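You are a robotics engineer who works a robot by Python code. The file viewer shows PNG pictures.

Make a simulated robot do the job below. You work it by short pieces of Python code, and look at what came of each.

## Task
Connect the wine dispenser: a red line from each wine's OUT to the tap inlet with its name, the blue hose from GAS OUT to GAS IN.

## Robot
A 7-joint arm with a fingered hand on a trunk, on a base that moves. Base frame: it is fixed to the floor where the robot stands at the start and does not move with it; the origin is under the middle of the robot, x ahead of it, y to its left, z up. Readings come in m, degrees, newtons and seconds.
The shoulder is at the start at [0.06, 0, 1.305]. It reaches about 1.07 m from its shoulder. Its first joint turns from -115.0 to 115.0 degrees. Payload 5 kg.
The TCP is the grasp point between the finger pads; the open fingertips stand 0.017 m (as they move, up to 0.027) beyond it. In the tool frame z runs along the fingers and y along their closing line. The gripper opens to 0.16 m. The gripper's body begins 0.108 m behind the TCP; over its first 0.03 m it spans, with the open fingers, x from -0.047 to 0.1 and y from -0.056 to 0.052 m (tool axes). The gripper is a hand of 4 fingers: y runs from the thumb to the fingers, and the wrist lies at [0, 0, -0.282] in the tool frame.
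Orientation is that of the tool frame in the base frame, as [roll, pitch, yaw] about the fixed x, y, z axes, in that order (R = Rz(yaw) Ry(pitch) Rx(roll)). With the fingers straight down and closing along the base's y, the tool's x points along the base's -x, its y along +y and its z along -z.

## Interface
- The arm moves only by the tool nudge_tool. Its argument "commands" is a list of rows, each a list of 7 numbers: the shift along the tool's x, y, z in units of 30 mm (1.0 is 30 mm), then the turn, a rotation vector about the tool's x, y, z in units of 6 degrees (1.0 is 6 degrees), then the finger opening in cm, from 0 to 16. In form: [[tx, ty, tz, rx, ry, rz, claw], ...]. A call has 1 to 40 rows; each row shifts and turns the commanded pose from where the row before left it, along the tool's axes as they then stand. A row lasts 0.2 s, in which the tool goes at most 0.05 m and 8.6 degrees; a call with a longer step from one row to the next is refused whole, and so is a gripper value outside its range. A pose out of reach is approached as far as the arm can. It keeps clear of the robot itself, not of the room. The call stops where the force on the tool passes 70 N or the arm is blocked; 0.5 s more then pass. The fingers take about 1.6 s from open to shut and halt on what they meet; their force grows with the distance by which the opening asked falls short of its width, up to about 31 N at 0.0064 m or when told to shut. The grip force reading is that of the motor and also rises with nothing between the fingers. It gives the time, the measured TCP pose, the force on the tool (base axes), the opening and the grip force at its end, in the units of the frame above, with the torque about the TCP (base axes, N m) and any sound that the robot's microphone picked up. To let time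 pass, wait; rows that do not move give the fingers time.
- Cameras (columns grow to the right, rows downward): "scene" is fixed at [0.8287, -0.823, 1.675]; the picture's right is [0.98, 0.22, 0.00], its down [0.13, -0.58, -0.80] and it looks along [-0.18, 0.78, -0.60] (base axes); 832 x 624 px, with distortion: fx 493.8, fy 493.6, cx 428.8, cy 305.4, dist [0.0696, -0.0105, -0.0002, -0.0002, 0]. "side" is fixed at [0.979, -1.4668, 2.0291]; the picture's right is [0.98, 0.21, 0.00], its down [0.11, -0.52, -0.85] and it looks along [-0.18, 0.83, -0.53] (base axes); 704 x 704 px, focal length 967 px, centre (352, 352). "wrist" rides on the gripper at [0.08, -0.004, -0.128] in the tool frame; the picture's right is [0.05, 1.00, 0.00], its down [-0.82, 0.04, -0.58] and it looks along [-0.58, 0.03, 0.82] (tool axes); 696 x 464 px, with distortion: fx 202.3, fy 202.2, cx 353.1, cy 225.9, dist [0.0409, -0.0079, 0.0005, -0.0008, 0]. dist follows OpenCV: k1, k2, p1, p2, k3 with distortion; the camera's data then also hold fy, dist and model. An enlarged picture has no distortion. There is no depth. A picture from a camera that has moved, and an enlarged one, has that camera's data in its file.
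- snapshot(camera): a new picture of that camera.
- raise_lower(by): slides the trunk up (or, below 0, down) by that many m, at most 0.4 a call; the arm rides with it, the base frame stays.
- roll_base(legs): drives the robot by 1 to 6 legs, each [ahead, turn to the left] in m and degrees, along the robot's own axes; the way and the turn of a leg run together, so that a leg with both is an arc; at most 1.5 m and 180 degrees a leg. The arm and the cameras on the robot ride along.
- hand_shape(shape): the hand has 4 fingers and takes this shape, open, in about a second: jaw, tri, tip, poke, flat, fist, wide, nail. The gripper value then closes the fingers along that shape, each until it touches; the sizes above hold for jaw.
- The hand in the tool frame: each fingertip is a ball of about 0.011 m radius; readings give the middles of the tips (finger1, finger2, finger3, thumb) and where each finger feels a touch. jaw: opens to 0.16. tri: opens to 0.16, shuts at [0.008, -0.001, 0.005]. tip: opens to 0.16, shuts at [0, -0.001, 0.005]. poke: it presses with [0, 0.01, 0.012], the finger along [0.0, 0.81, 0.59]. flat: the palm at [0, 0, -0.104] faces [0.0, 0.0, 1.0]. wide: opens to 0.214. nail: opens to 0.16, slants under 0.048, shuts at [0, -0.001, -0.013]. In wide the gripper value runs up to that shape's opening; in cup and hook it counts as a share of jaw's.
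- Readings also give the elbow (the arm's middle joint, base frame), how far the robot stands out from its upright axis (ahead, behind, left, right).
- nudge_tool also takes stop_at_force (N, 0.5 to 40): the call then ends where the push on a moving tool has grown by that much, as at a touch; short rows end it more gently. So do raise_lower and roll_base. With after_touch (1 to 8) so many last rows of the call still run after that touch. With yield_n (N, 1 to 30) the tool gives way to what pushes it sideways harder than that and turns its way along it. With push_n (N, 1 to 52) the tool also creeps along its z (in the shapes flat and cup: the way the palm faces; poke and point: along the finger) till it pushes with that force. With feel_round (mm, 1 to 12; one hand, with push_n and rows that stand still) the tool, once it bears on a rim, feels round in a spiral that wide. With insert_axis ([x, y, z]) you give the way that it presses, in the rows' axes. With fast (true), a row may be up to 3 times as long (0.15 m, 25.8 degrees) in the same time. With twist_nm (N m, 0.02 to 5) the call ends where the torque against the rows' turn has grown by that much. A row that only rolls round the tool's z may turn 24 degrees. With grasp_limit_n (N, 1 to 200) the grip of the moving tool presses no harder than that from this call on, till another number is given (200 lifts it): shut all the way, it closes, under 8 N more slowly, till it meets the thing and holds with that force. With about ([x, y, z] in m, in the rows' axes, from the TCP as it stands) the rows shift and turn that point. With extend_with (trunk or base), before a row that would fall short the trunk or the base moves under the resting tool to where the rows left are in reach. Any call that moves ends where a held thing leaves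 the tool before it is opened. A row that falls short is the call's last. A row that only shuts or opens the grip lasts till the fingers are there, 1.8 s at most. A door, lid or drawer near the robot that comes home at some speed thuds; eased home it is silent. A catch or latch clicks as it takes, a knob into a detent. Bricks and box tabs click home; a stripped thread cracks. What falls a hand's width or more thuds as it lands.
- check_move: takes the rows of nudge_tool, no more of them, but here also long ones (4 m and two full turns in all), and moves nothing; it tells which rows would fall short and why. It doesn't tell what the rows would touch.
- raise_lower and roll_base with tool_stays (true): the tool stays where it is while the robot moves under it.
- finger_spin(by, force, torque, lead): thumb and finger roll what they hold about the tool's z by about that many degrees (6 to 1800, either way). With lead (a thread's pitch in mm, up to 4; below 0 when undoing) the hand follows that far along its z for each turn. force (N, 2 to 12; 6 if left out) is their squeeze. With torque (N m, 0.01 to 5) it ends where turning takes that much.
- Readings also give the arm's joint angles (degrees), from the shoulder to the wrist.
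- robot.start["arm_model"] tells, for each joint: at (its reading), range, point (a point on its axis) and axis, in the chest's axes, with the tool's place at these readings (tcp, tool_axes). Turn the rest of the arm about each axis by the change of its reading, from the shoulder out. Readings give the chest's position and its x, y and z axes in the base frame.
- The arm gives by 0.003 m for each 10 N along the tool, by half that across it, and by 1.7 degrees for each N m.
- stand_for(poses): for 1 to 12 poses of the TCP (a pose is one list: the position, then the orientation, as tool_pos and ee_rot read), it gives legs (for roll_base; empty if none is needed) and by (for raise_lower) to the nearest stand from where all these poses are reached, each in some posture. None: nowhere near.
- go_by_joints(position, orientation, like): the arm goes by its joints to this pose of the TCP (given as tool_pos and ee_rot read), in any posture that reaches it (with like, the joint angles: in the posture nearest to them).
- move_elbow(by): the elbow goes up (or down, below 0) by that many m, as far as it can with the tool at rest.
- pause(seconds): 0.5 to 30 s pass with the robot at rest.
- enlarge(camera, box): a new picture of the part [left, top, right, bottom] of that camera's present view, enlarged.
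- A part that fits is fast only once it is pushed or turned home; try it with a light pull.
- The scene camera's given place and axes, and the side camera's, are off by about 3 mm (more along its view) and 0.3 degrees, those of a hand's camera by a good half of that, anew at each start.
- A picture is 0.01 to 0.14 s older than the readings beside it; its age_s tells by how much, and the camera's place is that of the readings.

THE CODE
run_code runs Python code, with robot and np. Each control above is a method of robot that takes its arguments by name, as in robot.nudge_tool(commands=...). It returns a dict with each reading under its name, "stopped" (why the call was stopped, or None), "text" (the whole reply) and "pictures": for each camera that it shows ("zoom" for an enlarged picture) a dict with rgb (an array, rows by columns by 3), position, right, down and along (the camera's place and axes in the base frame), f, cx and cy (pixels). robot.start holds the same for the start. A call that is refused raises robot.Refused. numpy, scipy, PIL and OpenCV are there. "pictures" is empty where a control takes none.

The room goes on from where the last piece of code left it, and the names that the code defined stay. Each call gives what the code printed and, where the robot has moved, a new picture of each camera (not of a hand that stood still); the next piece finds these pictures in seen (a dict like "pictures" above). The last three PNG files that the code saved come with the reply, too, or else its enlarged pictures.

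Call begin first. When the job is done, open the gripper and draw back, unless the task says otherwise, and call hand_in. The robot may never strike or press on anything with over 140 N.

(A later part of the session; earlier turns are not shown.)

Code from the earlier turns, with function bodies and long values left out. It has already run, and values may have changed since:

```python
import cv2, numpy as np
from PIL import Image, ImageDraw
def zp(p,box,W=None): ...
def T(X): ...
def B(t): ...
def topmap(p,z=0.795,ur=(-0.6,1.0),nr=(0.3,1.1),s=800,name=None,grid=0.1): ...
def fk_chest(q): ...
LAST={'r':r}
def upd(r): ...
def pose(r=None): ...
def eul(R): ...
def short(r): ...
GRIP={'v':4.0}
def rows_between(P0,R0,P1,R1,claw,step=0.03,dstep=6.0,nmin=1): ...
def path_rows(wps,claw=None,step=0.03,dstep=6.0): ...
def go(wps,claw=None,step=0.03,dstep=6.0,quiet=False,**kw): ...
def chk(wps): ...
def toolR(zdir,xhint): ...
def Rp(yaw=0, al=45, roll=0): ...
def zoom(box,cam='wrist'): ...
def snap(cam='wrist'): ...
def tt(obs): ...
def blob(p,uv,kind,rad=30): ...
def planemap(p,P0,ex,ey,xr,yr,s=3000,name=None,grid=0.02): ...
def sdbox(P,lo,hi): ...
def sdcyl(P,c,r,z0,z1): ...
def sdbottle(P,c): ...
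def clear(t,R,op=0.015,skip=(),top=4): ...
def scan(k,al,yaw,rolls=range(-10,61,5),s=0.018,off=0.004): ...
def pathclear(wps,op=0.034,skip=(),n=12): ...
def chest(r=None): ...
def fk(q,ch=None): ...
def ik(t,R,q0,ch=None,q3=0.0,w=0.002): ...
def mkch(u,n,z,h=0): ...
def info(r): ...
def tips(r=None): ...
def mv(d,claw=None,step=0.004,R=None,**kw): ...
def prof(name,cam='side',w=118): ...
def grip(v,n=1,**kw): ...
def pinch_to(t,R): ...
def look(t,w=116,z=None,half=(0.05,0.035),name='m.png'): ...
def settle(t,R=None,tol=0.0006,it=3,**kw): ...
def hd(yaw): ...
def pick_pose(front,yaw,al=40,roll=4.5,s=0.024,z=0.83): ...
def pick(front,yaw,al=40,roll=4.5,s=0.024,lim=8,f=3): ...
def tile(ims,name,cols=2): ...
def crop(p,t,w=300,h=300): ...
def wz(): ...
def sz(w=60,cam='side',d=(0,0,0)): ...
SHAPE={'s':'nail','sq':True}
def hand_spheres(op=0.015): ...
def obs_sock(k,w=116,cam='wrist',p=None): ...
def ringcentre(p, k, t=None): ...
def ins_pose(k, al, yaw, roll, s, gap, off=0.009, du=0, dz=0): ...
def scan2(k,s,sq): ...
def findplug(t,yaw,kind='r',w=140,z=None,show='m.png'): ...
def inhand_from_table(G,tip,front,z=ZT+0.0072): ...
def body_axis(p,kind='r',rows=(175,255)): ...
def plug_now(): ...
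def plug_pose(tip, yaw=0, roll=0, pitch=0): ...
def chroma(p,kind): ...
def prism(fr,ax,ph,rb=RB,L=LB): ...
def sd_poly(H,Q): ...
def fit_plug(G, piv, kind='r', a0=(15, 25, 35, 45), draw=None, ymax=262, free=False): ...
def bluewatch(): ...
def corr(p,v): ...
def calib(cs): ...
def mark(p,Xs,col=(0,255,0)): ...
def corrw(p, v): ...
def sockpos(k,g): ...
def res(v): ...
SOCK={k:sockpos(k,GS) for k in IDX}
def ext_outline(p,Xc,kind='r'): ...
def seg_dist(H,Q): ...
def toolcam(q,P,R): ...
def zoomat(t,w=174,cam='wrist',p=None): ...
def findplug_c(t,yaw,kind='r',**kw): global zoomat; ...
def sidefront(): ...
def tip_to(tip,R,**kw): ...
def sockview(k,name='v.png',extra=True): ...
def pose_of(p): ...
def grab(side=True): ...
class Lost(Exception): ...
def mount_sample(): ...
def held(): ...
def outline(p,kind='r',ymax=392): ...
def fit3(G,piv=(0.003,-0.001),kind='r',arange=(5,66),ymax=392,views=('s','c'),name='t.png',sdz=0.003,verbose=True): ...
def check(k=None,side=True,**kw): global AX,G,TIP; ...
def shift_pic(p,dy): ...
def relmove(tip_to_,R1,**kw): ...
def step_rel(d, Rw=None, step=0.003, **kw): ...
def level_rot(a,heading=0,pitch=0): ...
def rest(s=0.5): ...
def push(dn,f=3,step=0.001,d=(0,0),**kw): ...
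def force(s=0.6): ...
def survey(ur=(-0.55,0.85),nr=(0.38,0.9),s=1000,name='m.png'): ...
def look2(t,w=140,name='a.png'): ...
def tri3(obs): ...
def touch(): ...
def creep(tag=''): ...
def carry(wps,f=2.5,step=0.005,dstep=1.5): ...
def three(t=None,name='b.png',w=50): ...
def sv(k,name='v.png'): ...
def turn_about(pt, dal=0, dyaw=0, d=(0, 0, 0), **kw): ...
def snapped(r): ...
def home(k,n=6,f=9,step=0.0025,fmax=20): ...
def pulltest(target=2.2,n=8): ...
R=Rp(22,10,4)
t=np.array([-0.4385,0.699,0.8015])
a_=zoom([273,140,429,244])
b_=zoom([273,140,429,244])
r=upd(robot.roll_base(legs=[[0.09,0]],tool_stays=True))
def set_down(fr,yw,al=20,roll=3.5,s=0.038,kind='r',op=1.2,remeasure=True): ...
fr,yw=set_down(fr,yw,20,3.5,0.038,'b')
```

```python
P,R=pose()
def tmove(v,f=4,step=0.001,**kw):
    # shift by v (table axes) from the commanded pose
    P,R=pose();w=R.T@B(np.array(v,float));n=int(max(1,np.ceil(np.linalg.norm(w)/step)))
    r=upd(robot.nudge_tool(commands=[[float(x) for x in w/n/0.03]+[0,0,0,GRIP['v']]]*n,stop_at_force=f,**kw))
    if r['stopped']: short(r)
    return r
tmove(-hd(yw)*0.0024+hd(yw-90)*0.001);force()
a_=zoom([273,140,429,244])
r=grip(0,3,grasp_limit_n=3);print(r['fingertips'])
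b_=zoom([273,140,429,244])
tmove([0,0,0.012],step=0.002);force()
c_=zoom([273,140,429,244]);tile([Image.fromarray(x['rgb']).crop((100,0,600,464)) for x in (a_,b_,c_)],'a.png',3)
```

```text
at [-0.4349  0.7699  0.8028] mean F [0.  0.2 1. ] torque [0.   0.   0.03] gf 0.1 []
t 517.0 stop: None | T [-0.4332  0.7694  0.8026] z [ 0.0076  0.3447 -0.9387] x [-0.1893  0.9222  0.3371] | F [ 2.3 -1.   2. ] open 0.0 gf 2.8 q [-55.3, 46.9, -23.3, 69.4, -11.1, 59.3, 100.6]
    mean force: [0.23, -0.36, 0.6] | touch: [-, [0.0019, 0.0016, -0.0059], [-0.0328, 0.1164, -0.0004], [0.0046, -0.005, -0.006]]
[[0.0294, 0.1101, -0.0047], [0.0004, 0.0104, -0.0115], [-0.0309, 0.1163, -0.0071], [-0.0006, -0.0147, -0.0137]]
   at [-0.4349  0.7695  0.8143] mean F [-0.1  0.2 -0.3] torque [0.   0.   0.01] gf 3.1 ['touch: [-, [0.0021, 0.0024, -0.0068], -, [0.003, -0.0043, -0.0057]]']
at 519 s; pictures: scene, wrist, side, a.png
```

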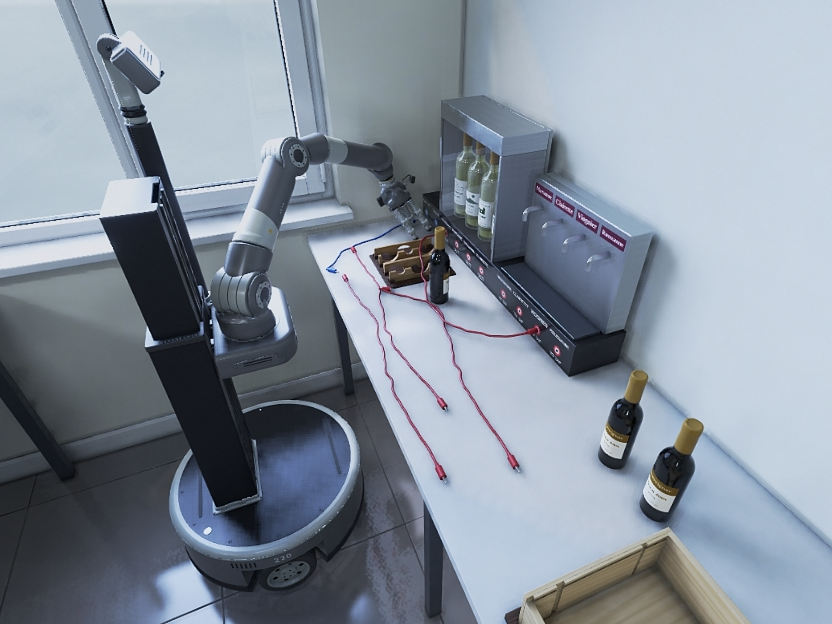

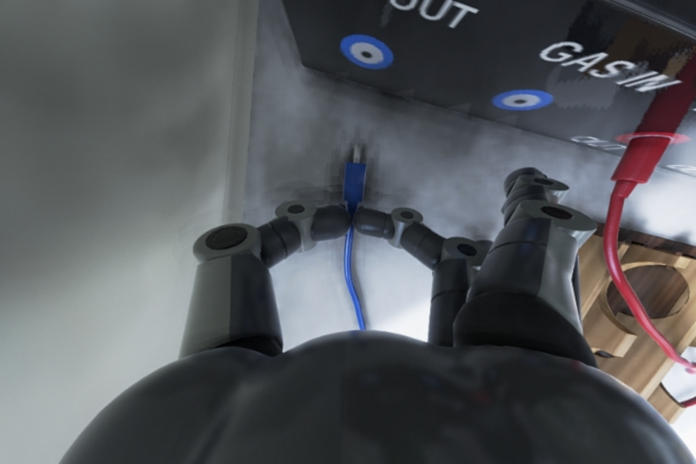

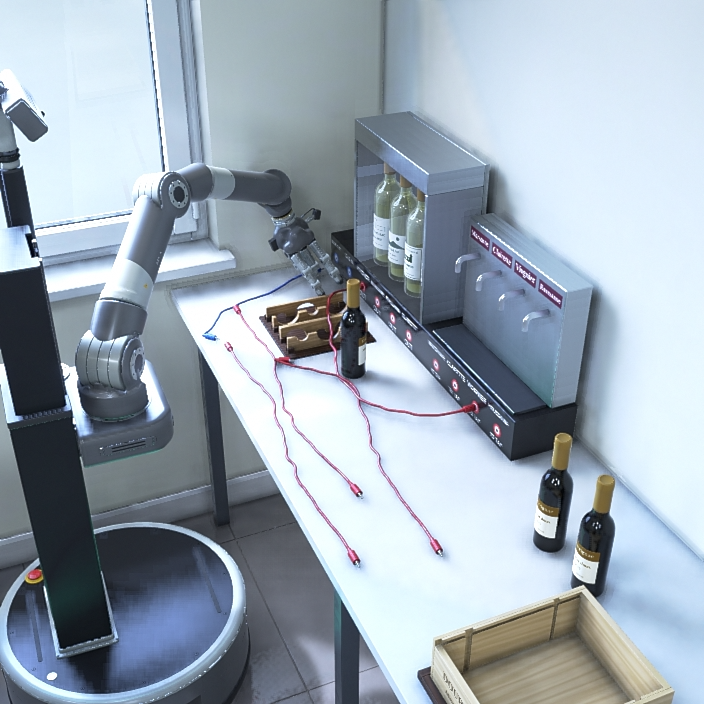

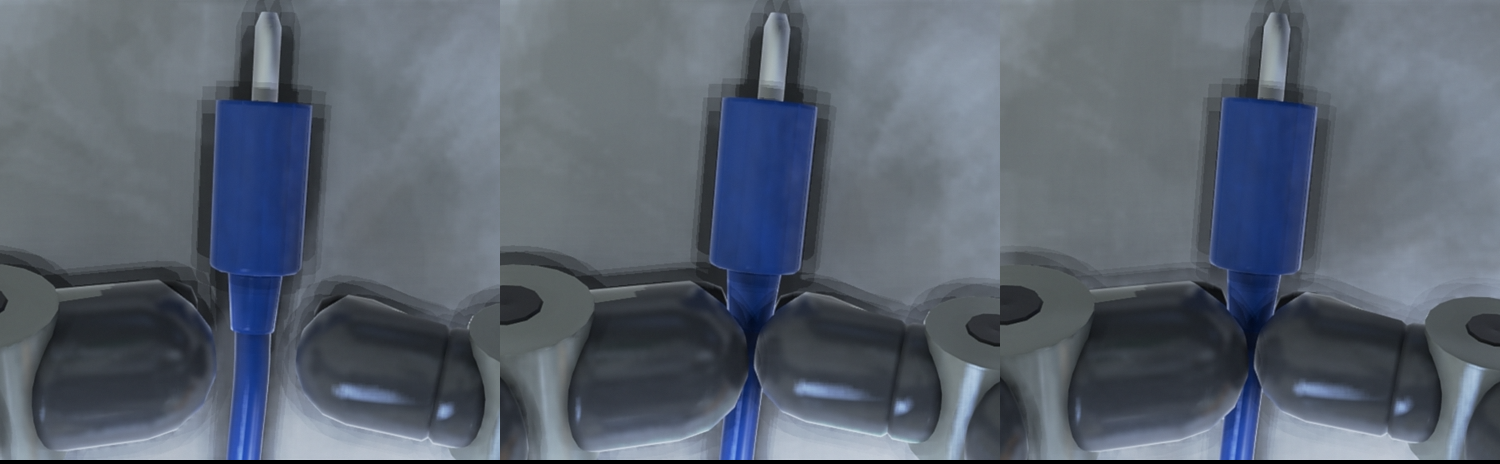

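```python
PIV=dict(piv=(0.003,-0.004))
carry([([-0.436,0.772,0.834],Rp(6,20,3))])
r=grip(0,3,grasp_limit_n=7);SHAPE['sq']=True;creep()
wps=[([-0.447,0.792,0.835],Rp(0,20,2))];pathclear(wps,0.002)
carry(wps);rest()
tp,a=check('GO',**PIV);sv('GO');bluewatch()
for roll in (0,3,6):
  for gap in (-0.006,0.0133):
    t,R=plug_pose(SOCK['GO']+[0,gap,0],0,roll,0)
    print(roll,gap,t,clear(t,R,0.002,top=4))
```

```text
[-0.436  0.772  0.835] body top 162 bottom 426 cx 366 width 136 F [0.1 0.4 0. ] gf 3.0 touch: [-, [0.0024, 0.0028, -0.0062], -, [0.004, -0.0054, -0.0053]]
t 521.7 stop: None | T [-0.4359  0.7724  0.8348] z [ 0.0194  0.3479 -0.9373] x [-0.1128  0.9323  0.3437] | F [0.  0.6 0. ] open 0.0 gf 6.9 q [-56.0, 46.3, -25.1, 66.0, -12.1, 64.5, 102.9]
    mean force: [0.11, 0.05, -0.31] | touch: [-, [0.0043, 0.0023, -0.0042], -, [0.0048, -0.0048, -0.0044]]
    body top 162 bottom 460 cx 363 width 136 F [0.  0.6 0. ] gf 6.9 touch: [-, [0.0043, 0.0023, -0.0042], -, [0.0048, -0.0048, -0.0044]]
clear [(7.3, 'wallL', 'thumb')]
   [-0.448  0.791  0.833] body top 162 bottom 460 cx 364 width 137 F [ 0.1 -0.6 -0.4] gf 7.0 touch: [-, [0.0035, 0.0021, -0.0036], -, [0.005, -0.0042, -0.0043]]
alpha 18.3 yaw 2.6 y0 -1.59 d 34.63 dz 4.85 cost 149 inliers 0.93 [19, 19, 19, 18, 18]
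tip [-0.448   0.8401  0.8345] minus socket (mm) [  0.8 -18.6  -2.7] heading -2.1 pitch 1.9 side finger n 0.8322
blue free plug [-0.2444  0.4439  0.8065]
0 -0.006 [-0.4472  0.8037  0.8373] [(8.2, 'panel', 'f1'), (9.8, 'wallL', 'thumb'), (13.6, 'table', 'f3'), (43.0, 'gas', 'cam')]
0 0.0133 [-0.4472  0.823   0.8373] [(-11.1, 'panel', 'f1'), (9.8, 'wallL', 'thumb'), (13.6, 'table', 'f3'), (24.8, 'gas', 'cam')]
3 -0.006 [-0.4472  0.8037  0.8374] [(7.1, 'wallL', 'thumb'), (8.2, 'panel', 'f1'), (18.7, 'table', 'f3'), (42.5, 'cab', 'f1')]
3 0.0133 [-0.4472  0.823   0.8374] [(-11.1, 'panel', 'f1'), (7.1, 'wallL', 'thumb'), (18.7, 'table', 'f3'), (28.3, 'gas', 'cam')]
6 -0.006 [-0.4472  0.8037  0.8375] [(4.5, 'wallL', 'thumb'), (8.2, 'panel', 'f1'), (23.9, 'table', 'f3'), (40.3, 'cab', 'f1')]
6 0.0133 [-0.4472  0.823   0.8375] [(-11.1, 'panel', 'f1'), (4.5, 'wallL', 'thumb'), (23.9, 'table', 'f3'), (32.3, 'gas', 'cam')]
at 524 s; pictures: scene, wrist, side, t.png, v.png
```

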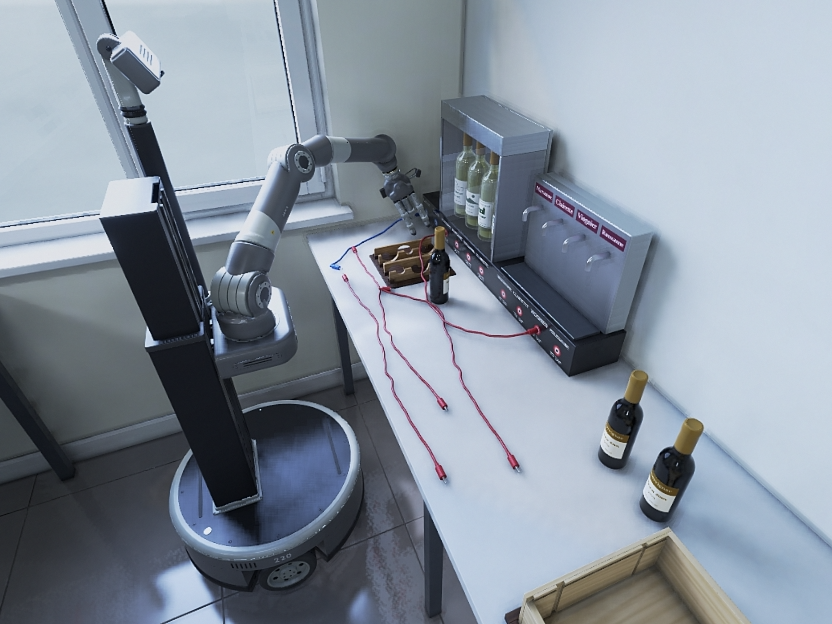

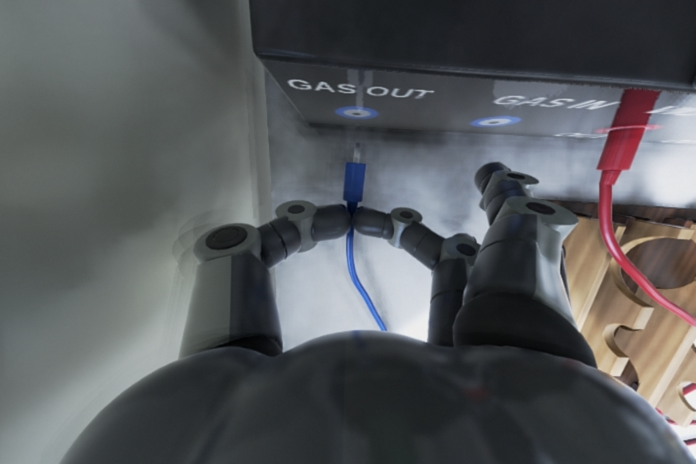

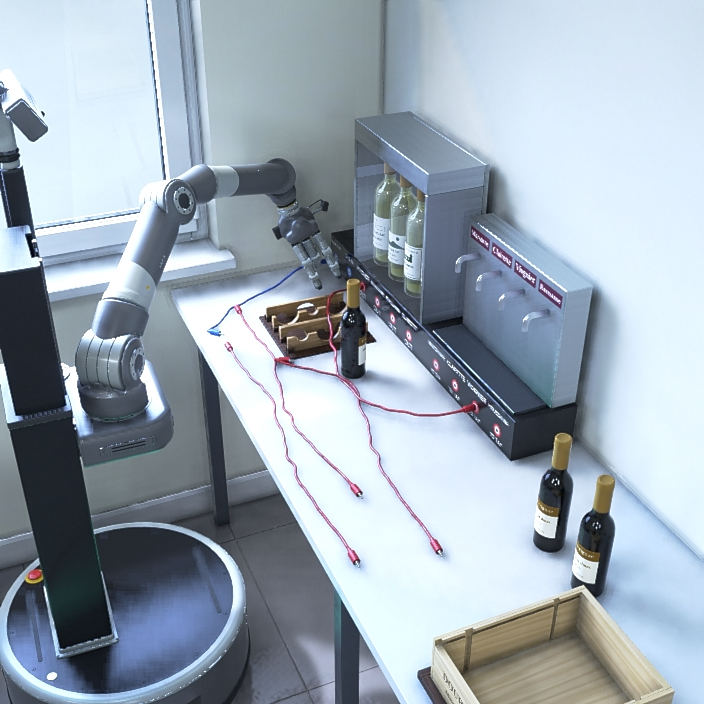

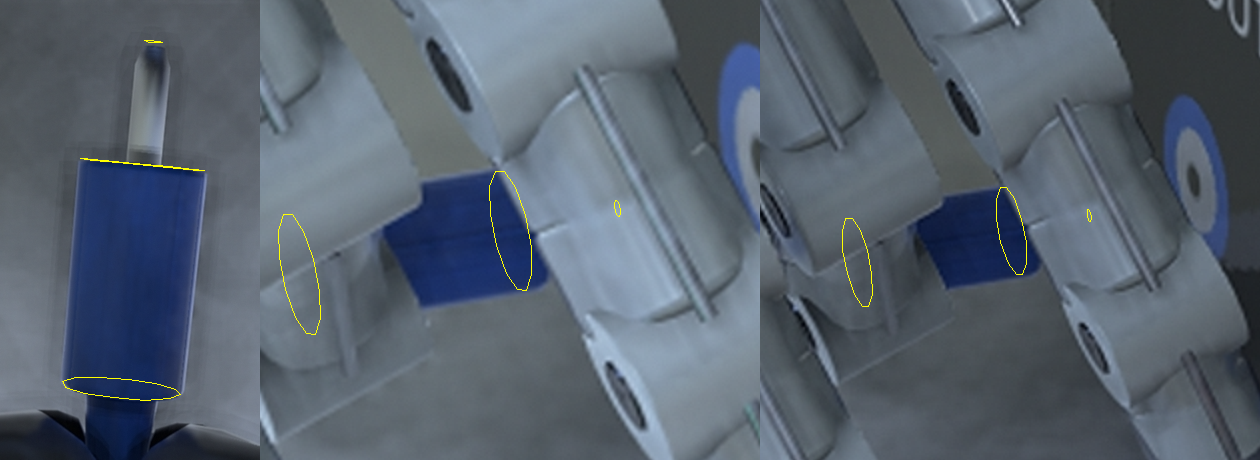

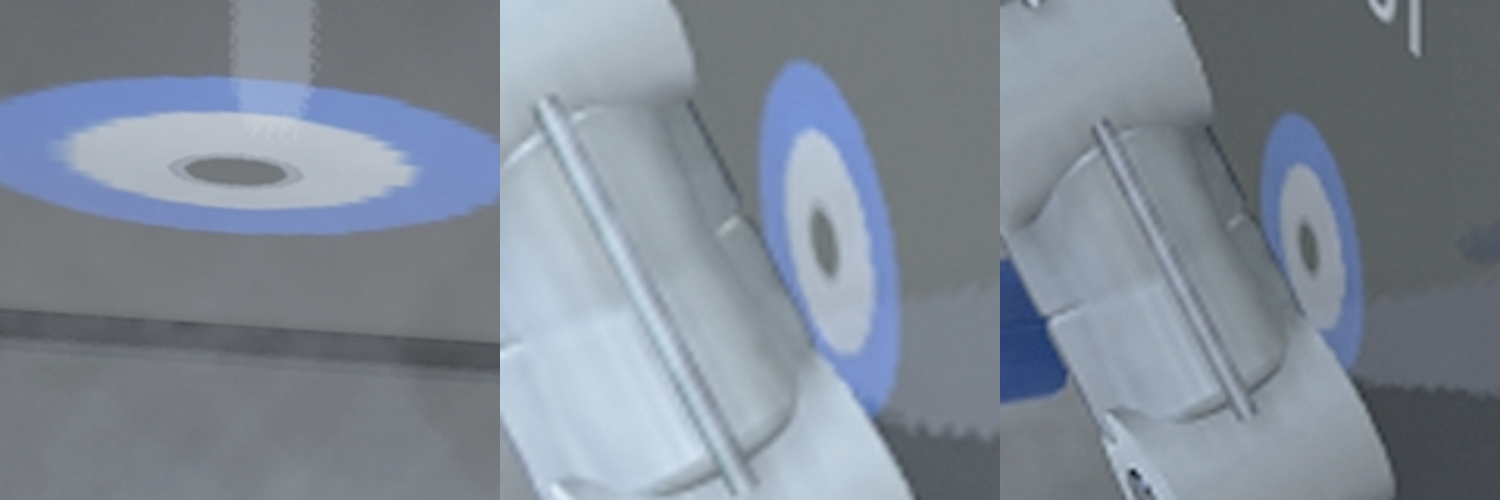

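```python
t,R=plug_pose(SOCK['GO']+[0,-0.005,0.0005],-2.5,1,0)
go([(t,R)],step=0.002,dstep=1,stop_at_force=2);force();sv('GO');print(plug_now()[0]-SOCK['GO']);creep();print(clear(t,R,0.002))
```

```text
t 525.7 stop: None | T [-0.4495  0.8056  0.838 ] z [ 0.0193  0.3124 -0.9498] x [-0.005   0.95    0.3123] | F [-0.2 -0.2 -0.6] open 0.0 gf 7.2 q [-51.7, 53.9, -25.2, 50.9, -11.9, 75.3, 103.0]
    touch: [-, [0.0036, 0.002, -0.0039], -, [0.0056, -0.0054, -0.0037]]
   at [-0.4495  0.8056  0.8378] mean F [-0.3 -0.1 -0.4] torque [-0.   -0.02  0.02] gf 7.3 ['touch: [-, [0.0041, 0.002, -0.0042], -, [0.0051, -0.0055, -0.004]]']
[-0.0001 -0.0041  0.0004]
    body top 162 bottom 460 cx 364 width 135 F [ 1.7 -0.1 -0.1] gf 7.3 touch: [-, [0.0041, 0.002, -0.0042], -, [0.0051, -0.0055, -0.004]]
[(5.9, 'wallL', 'thumb'), (11.3, 'panel', 'f1'), (15.8, 'table', 'f3'), (42.8, 'gas', 'cam')]
at 526 s; pictures: scene, wrist, side, v.png
```

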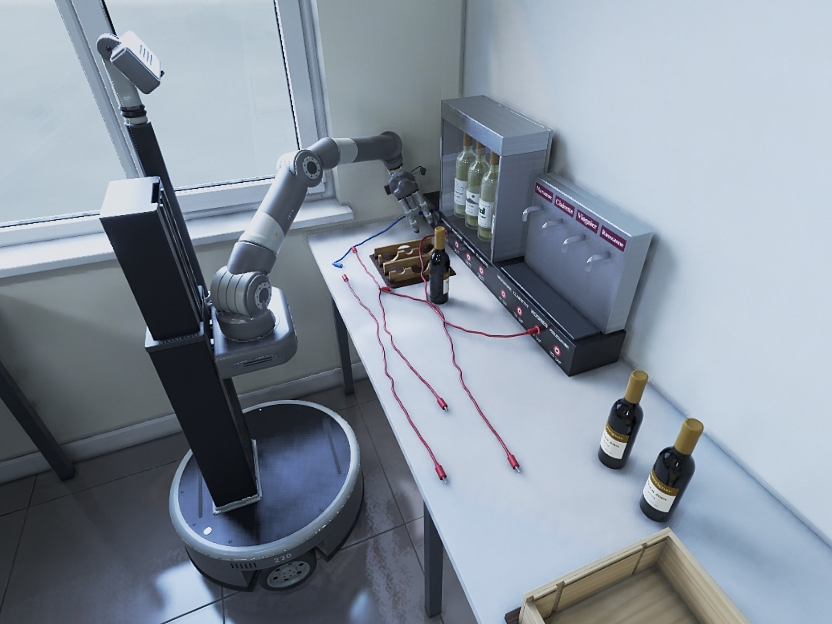

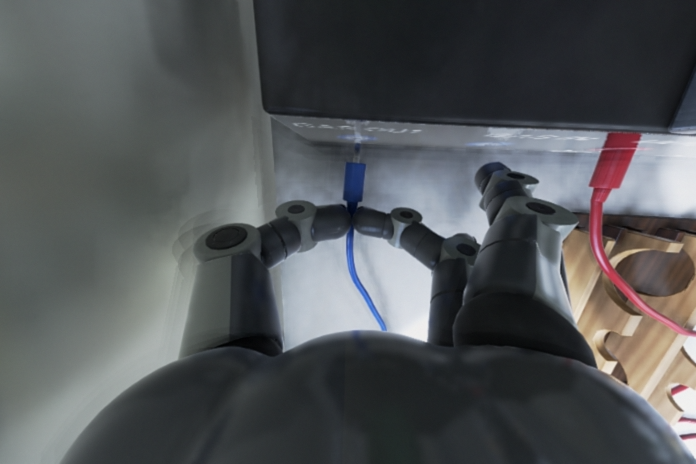

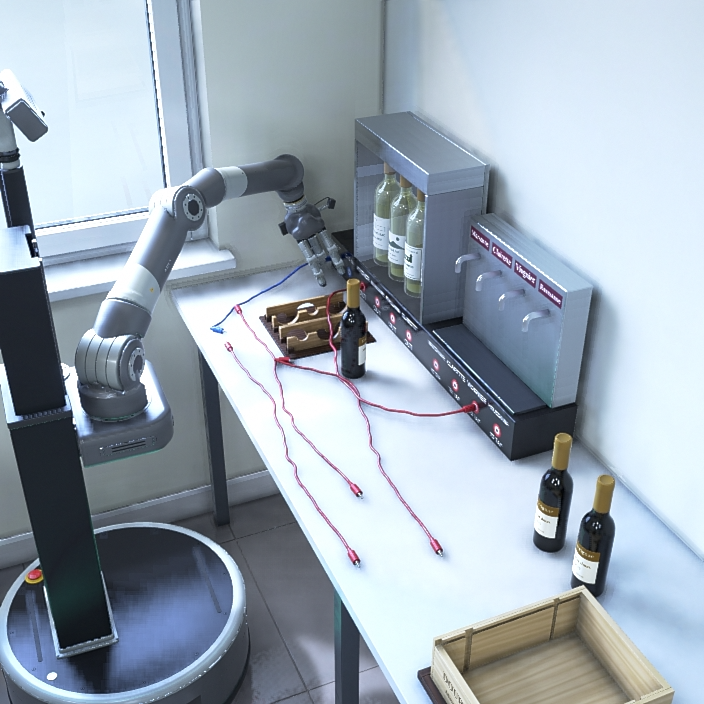

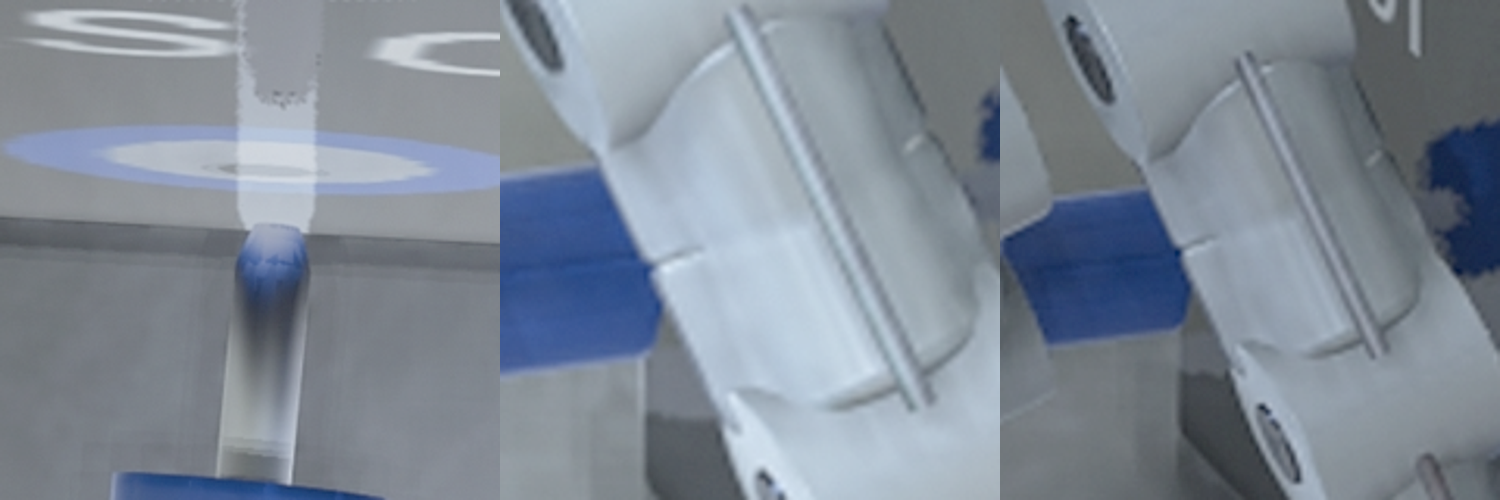

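```python
push(0.002,2,step=0.0008,d=(-0.0004,-0.0006))
push(0.008,2.5,step=0.0008);force();sv('GO');print(plug_now()[0]-SOCK['GO'])
Image.fromarray(wz()['rgb']).save('a.png')
```

```text
t 527.4 stop: None | T [-0.4485  0.8084  0.8369] z [ 0.0193  0.3124 -0.9498] x [-0.005   0.95    0.3123] | F [-0.6 -0.8 -0.2] open 0.0 gf 7.3 q [-51.3, 54.5, -25.2, 49.9, -11.9, 75.9, 102.8]
    touch: [-, [0.0039, 0.002, -0.0043], -, [0.0044, -0.0052, -0.0043]]
t 529.6 stop: stopped in row 8: the force on the tool changed by as much as was asked; the commanded pose now lies on the row's line, as far along as the tool got | T [-0.4503  0.812   0.8372] z [ 0.0193  0.3124 -0.9498] x [-0.005   0.95    0.3123] | F [-0.8 -0.3 -0.4] open 0.0 gf 7.1 q [-50.9, 55.1, -25.1, 48.6, -12.0, 76.5, 102.4]
    touch: [-, [0.0036, 0.003, -0.0048], -, [0.0056, -0.0043, -0.0038]] | stopped in row 8: the force on the tool changed by as much as was asked; the commanded pose now lies on the row's line, as far along as the tool got
   at [-0.4499  0.8117  0.8381] mean F [-0.3  0.3 -0.5] torque [ 0.   -0.03  0.  ] gf 7.0 ['touch: [-, [0.003, 0.0018, -0.005], -, [0.0066, -0.0041, -0.0047]]']
[-0.0005  0.002   0.0007]
at 530 s; pictures: scene, wrist, side, v.png, a.png
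```

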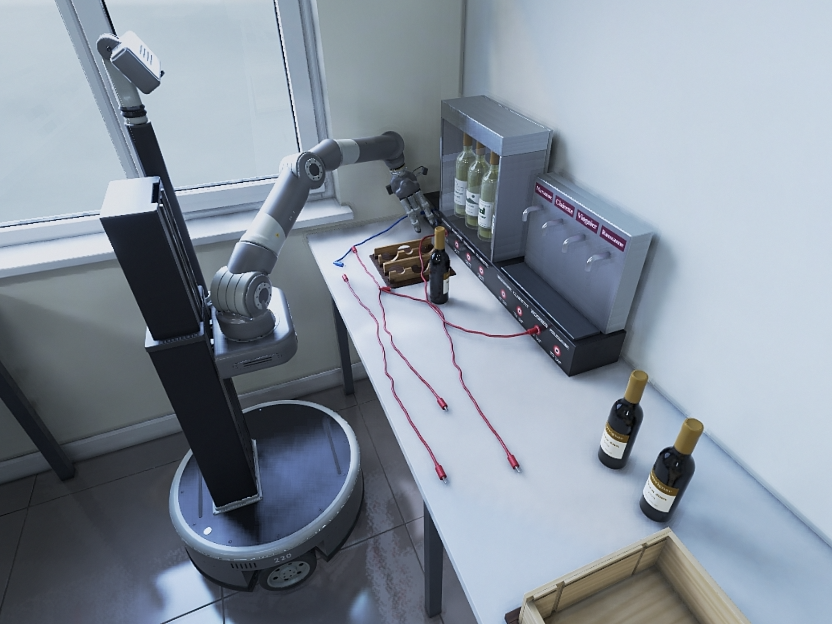

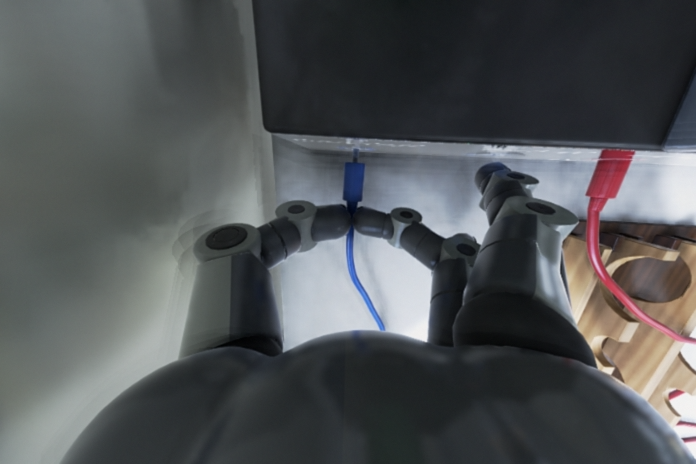

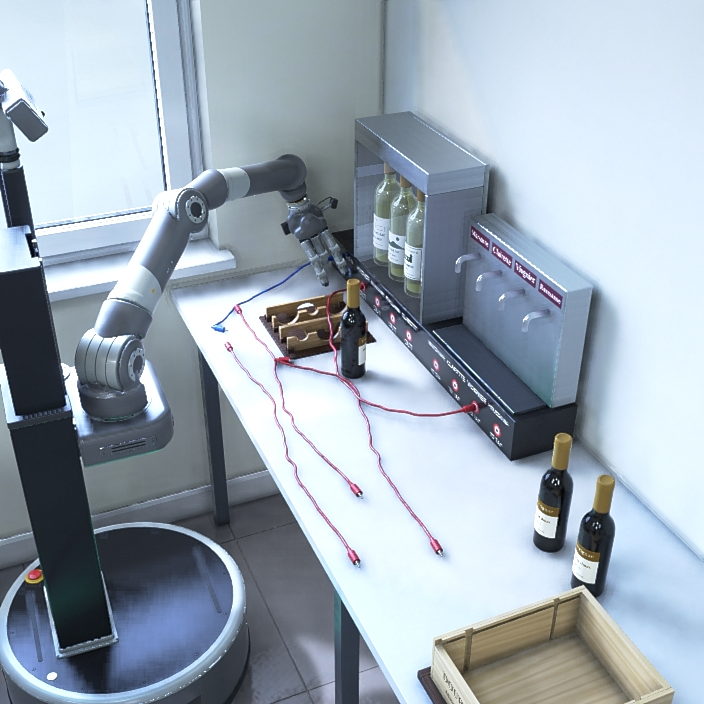

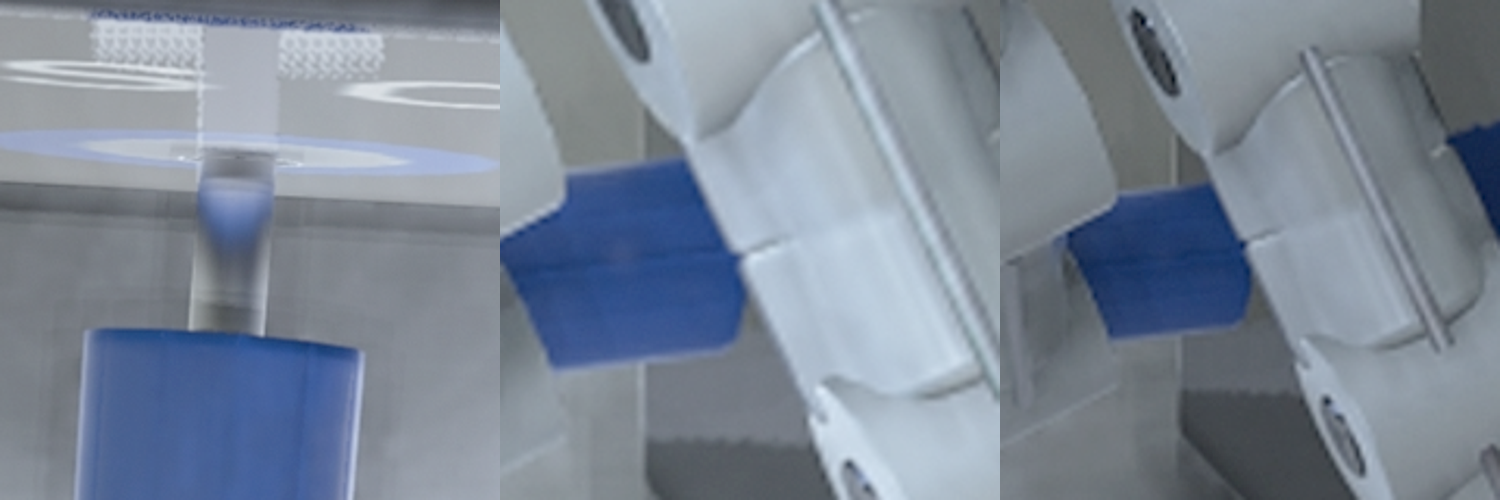

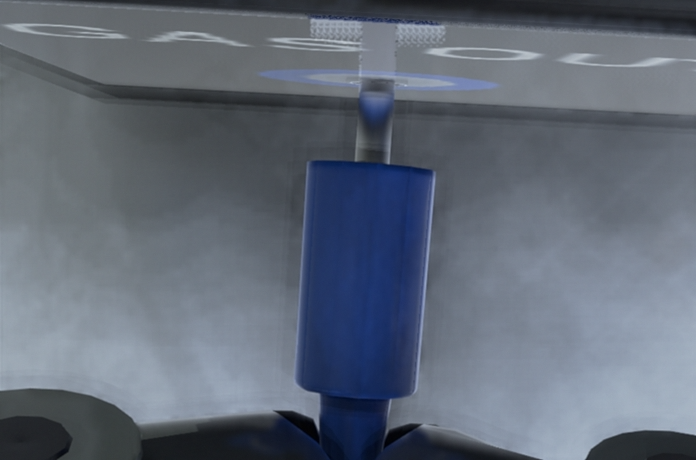

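```python
def home(k,n=6,f=9,step=0.002,fmax=16,F0=(0,0,-0.3),gain=0.0005):
    F=T(rest(0.5).get('mean force'))
    for i in range(n):
        e=(F-np.array(F0))[[0,2]];e=np.sign(e)*np.maximum(abs(e)-0.4,0);d=np.clip(e*gain,-0.001,0.001)
        dn=step if -F[1]<12.5 else 0.0005
        r=tmove([d[0],dn,d[1]],f,step=0.0007);s=snapped(r);print('   step',(np.array([d[0],dn,d[1]])*1e3).round(1),end='');F=force();s=s or snapped(LAST['r'])
        if s: print('SNAP');return True
        if np.linalg.norm(F)>fmax: print('force high');return False
    return False
grip(0,2,grasp_limit_n=5)
tmove([0.0008,0.0015,0],4);force()
turn_about([0.003,-0.0015,-0.004],0,-3,stop_at_force=4);force();print(LAST['r']['fingertips'],sidefront())
Image.fromarray(wz()['rgb']).save('b.png')
ok=home('GO',5)
sv('GO');Image.fromarray(wz()['rgb']).save('a.png')
```

```text
t 531.1 stop: None | T [-0.4499  0.8116  0.838 ] z [ 0.0193  0.3124 -0.9498] x [-0.005   0.95    0.3123] | F [-0.4  0.3  0.5] open 0.0 gf 4.7 q [-50.9, 55.0, -25.1, 48.9, -11.9, 76.4, 102.4]
    mean force: [0.7, 0.83, -0.28] | touch: [-, [0.003, 0.0014, -0.0061], -, [0.0046, -0.005, -0.0046]]
   at [-0.4495  0.8117  0.8383] mean F [-0.7 -1.6 -0.3] torque [-0.03 -0.02  0.05] gf 5.0 ['touch: [-, [0.0036, 0.0023, -0.0055], -, [0.0055, -0.0052, -0.0045]]']
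t 533.6 stop: None | T [-0.4496  0.8115  0.8368] z [ 0.0342  0.306  -0.9514] x [0.0465 0.9505 0.3074] | F [-1.2 -3.3 -0.1] open 0.0 gf 4.9 q [-51.0, 56.2, -26.0, 46.8, -12.3, 78.6, 104.6]
    touch: [-, [0.002, 0.0022, -0.0054], -, [0.0056, -0.0054, -0.0033]]
   at [-0.4495  0.8115  0.8369] mean F [-1.  -2.9  0.1] torque [0.01 0.04 0.09] gf 5.2 ['touch: [-, [0.0018, 0.0013, -0.0058], -, [0.0058, -0.0047, -0.0033]]']
[[0.0305, 0.099, 0.002], [-0.0004, 0.0108, -0.0114], [-0.031, 0.0992, 0.0027], [-0.0006, -0.0147, -0.0137]] 0.8468575786424358
   step [-0.3  2.   0. ]   at [-0.4492  0.8136  0.8383] mean F [-0.7 -5.1 -0.2] torque [ 0.04 -0.01  0.03] gf 5.3 ['touch: [-, [0.0027, 0.002, -0.0065], -, [0.0065, -0.0049, -0.0042]]']
   step [-0.2  2.   0. ]   at [-0.4496  0.8155  0.8378] mean F [-0.5 -5.9  0.2] torque [0.01 0.01 0.05] gf 5.2 ['touch: [-, [0.0016, 0.002, -0.0054], -, [0.0066, -0.0051, -0.0042]]']
   step [-0.  2.  0.]   at [-0.4496  0.816   0.838 ] mean F [-0.3 -8.4 -0.5] torque [ 0.04 -0.02  0.02] gf 5.1 ['touch: [-, [0.0032, 0.0018, -0.0054], -, [0.0046, -0.0056, -0.0041]]']
   step [-0.  2. -0.]   at [-0.4488  0.8182  0.8368] mean F [-0.3 -6.  -0.7] torque [-0.03 -0.05  0.04] gf 4.6 ['touch: [-, [0.0046, 0.0022, -0.0028], -, [0.006, -0.0057, -0.0014]]']
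   step [-0.  2. -0.]   at [-0.45    0.819   0.8381] mean F [-0.2 -9.6 -1.4] torque [-0.01  0.01  0.05] gf 4.7 ['touch: [-, [0.0039, 0.0021, -0.003], -, [0.0062, -0.0055, -0.0017]]']
at 542 s; pictures: scene, wrist, side, b.png, v.png, a.png
```

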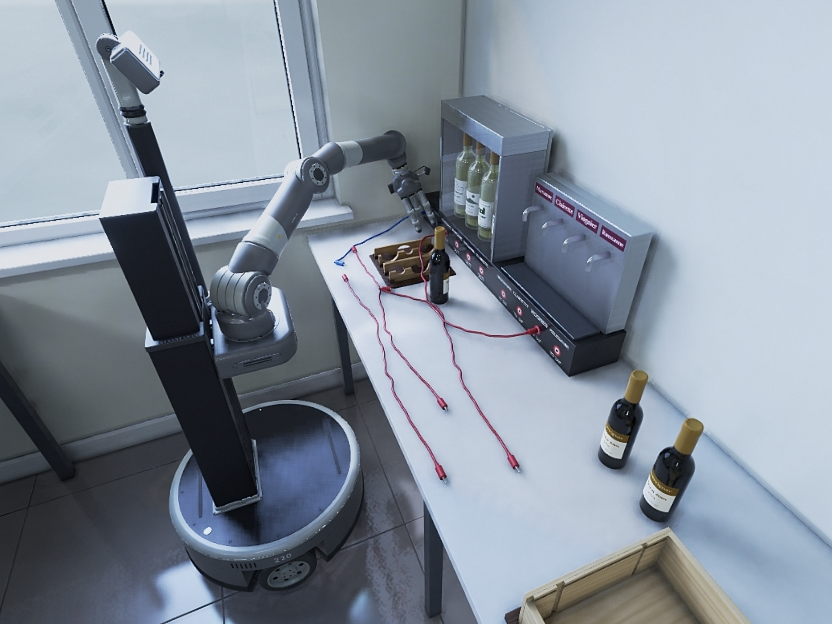

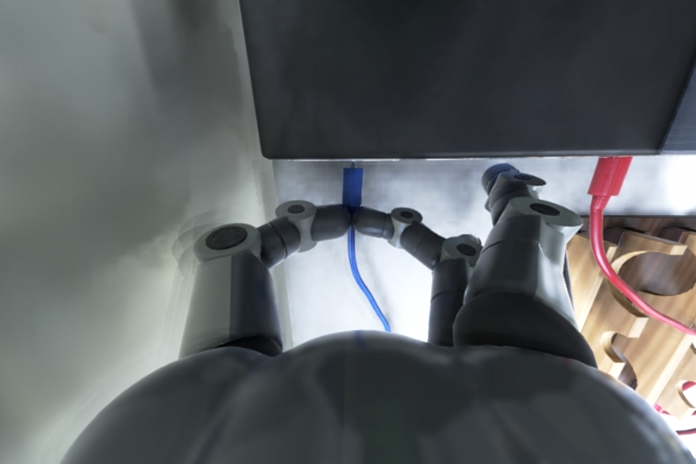

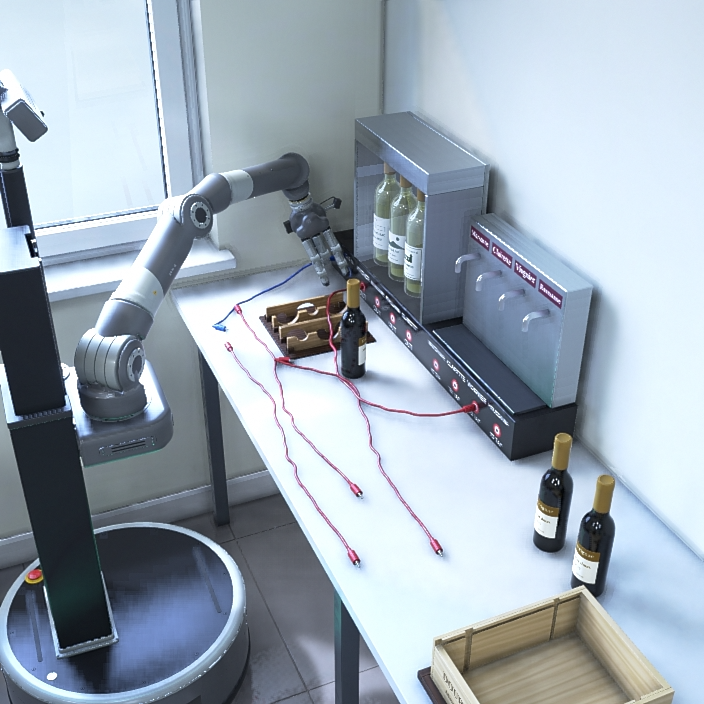

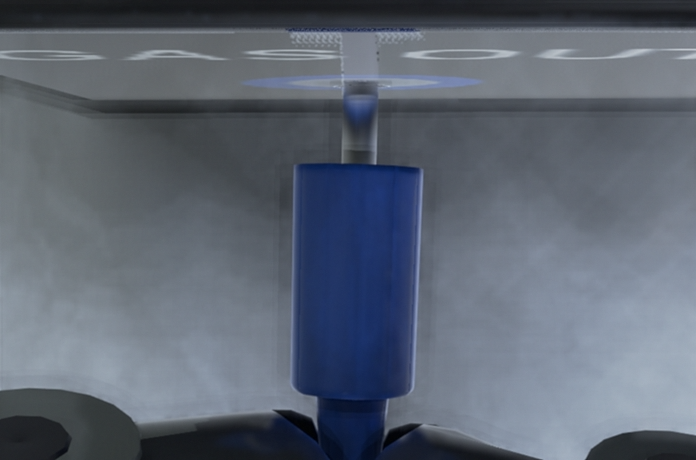

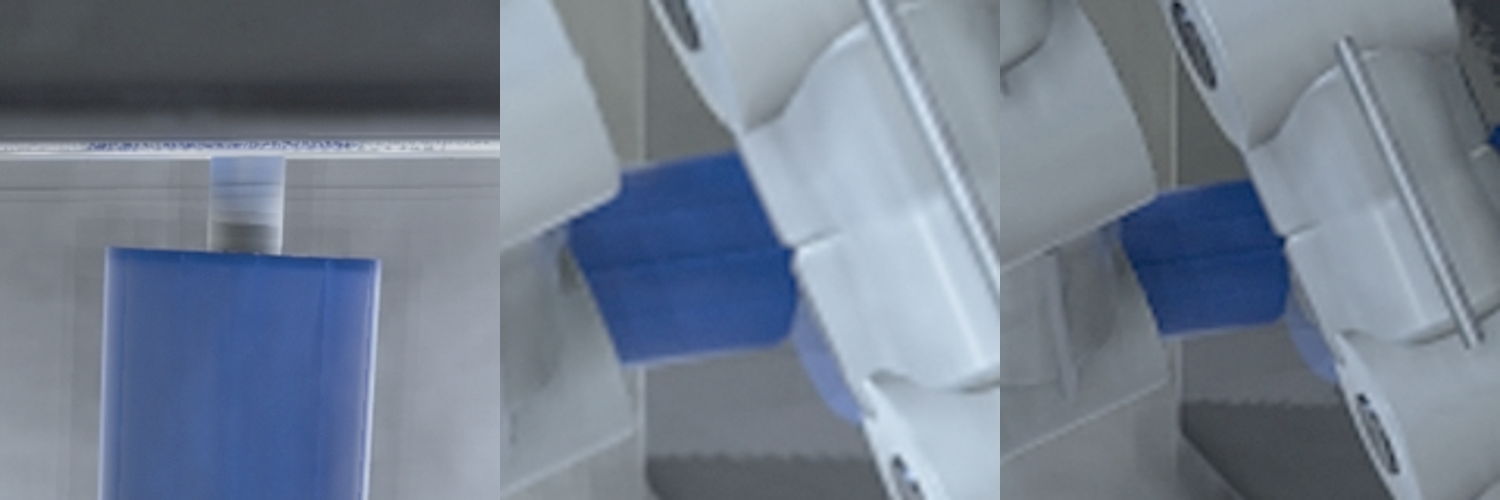

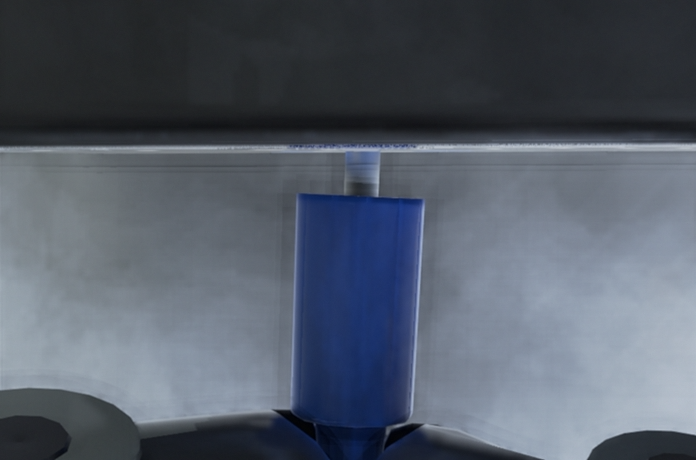

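```python
turn_about([0.005,-0.0015,-0.003],0,-1.5,stop_at_force=5);force();print(sidefront())
ok=home('GO',6)
sv('GO');Image.fromarray(wz()['rgb']).save('a.png')
```

```text
t 543.2 stop: None | T [-0.4506  0.8192  0.837 ] z [ 0.0403  0.3035 -0.952 ] x [0.0714 0.9494 0.3057] | F [-0.7 -7.9 -2.7] open 0.0 gf 4.7 q [-49.9, 58.3, -26.4, 42.6, -12.7, 81.5, 105.0]
    touch: [-, [0.0026, 0.0018, -0.004], -, [0.0075, -0.0069, -0.0027]]
   at [-0.4505  0.8191  0.837 ] mean F [-0.6 -8.7 -2.9] torque [-0.01 -0.01  0.1 ] gf 5.1 ['touch: [-, [0.0024, 0.0022, -0.0034], -, [0.0069, -0.0071, -0.0017]]']
0.8517101464252431
   step [-0.1  2.  -0.9]   at [-0.4503  0.8195  0.8373] mean F [ -0.1 -13.5  -1.4] torque [ 0.02 -0.01  0.09] gf 5.3 ['touch: [-, [0.0028, 0.0013, -0.0034], -, [0.0062, -0.0061, -0.0018]]']
   step [-0.   0.5 -0.3]   at [-0.4506  0.8191  0.8372] mean F [ -0.7 -13.4  -0.1] torque [0.04 0.02 0.08] gf 4.5 ['touch: [-, [0.0038, 0.0031, -0.004], -, [0.0065, -0.0052, -0.0021]]']
   step [-0.2  0.5  0. ]   at [-0.4507  0.8192  0.8371] mean F [ -0.7 -15.2  -0.3] torque [ 0.06 -0.02  0.08] gf 4.8 ['touch: [-, [0.0037, 0.0033, -0.0031], -, [0.0065, -0.0062, -0.0024]]']
   step [-0.2  0.5 -0. ]   at [-0.4506  0.8193  0.8371] mean F [ -0.2 -15.4  -1. ] torque [ 0.05 -0.02  0.08] gf 5.2 ['touch: [-, [0.0038, 0.0022, -0.0034], -, [0.0068, -0.0056, -0.0019]]']
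   step [-0.   0.5 -0.2]   at [-0.4508  0.8195  0.837 ] mean F [ -0.1 -17.   -0.8] torque [0.06 0.02 0.11] gf 4.9 ['touch: [-, [0.0037, 0.0029, -0.0028], -, [0.0074, -0.0061, -0.0018]]']
force high
at 550 s; pictures: scene, wrist, side, v.png, a.png
```

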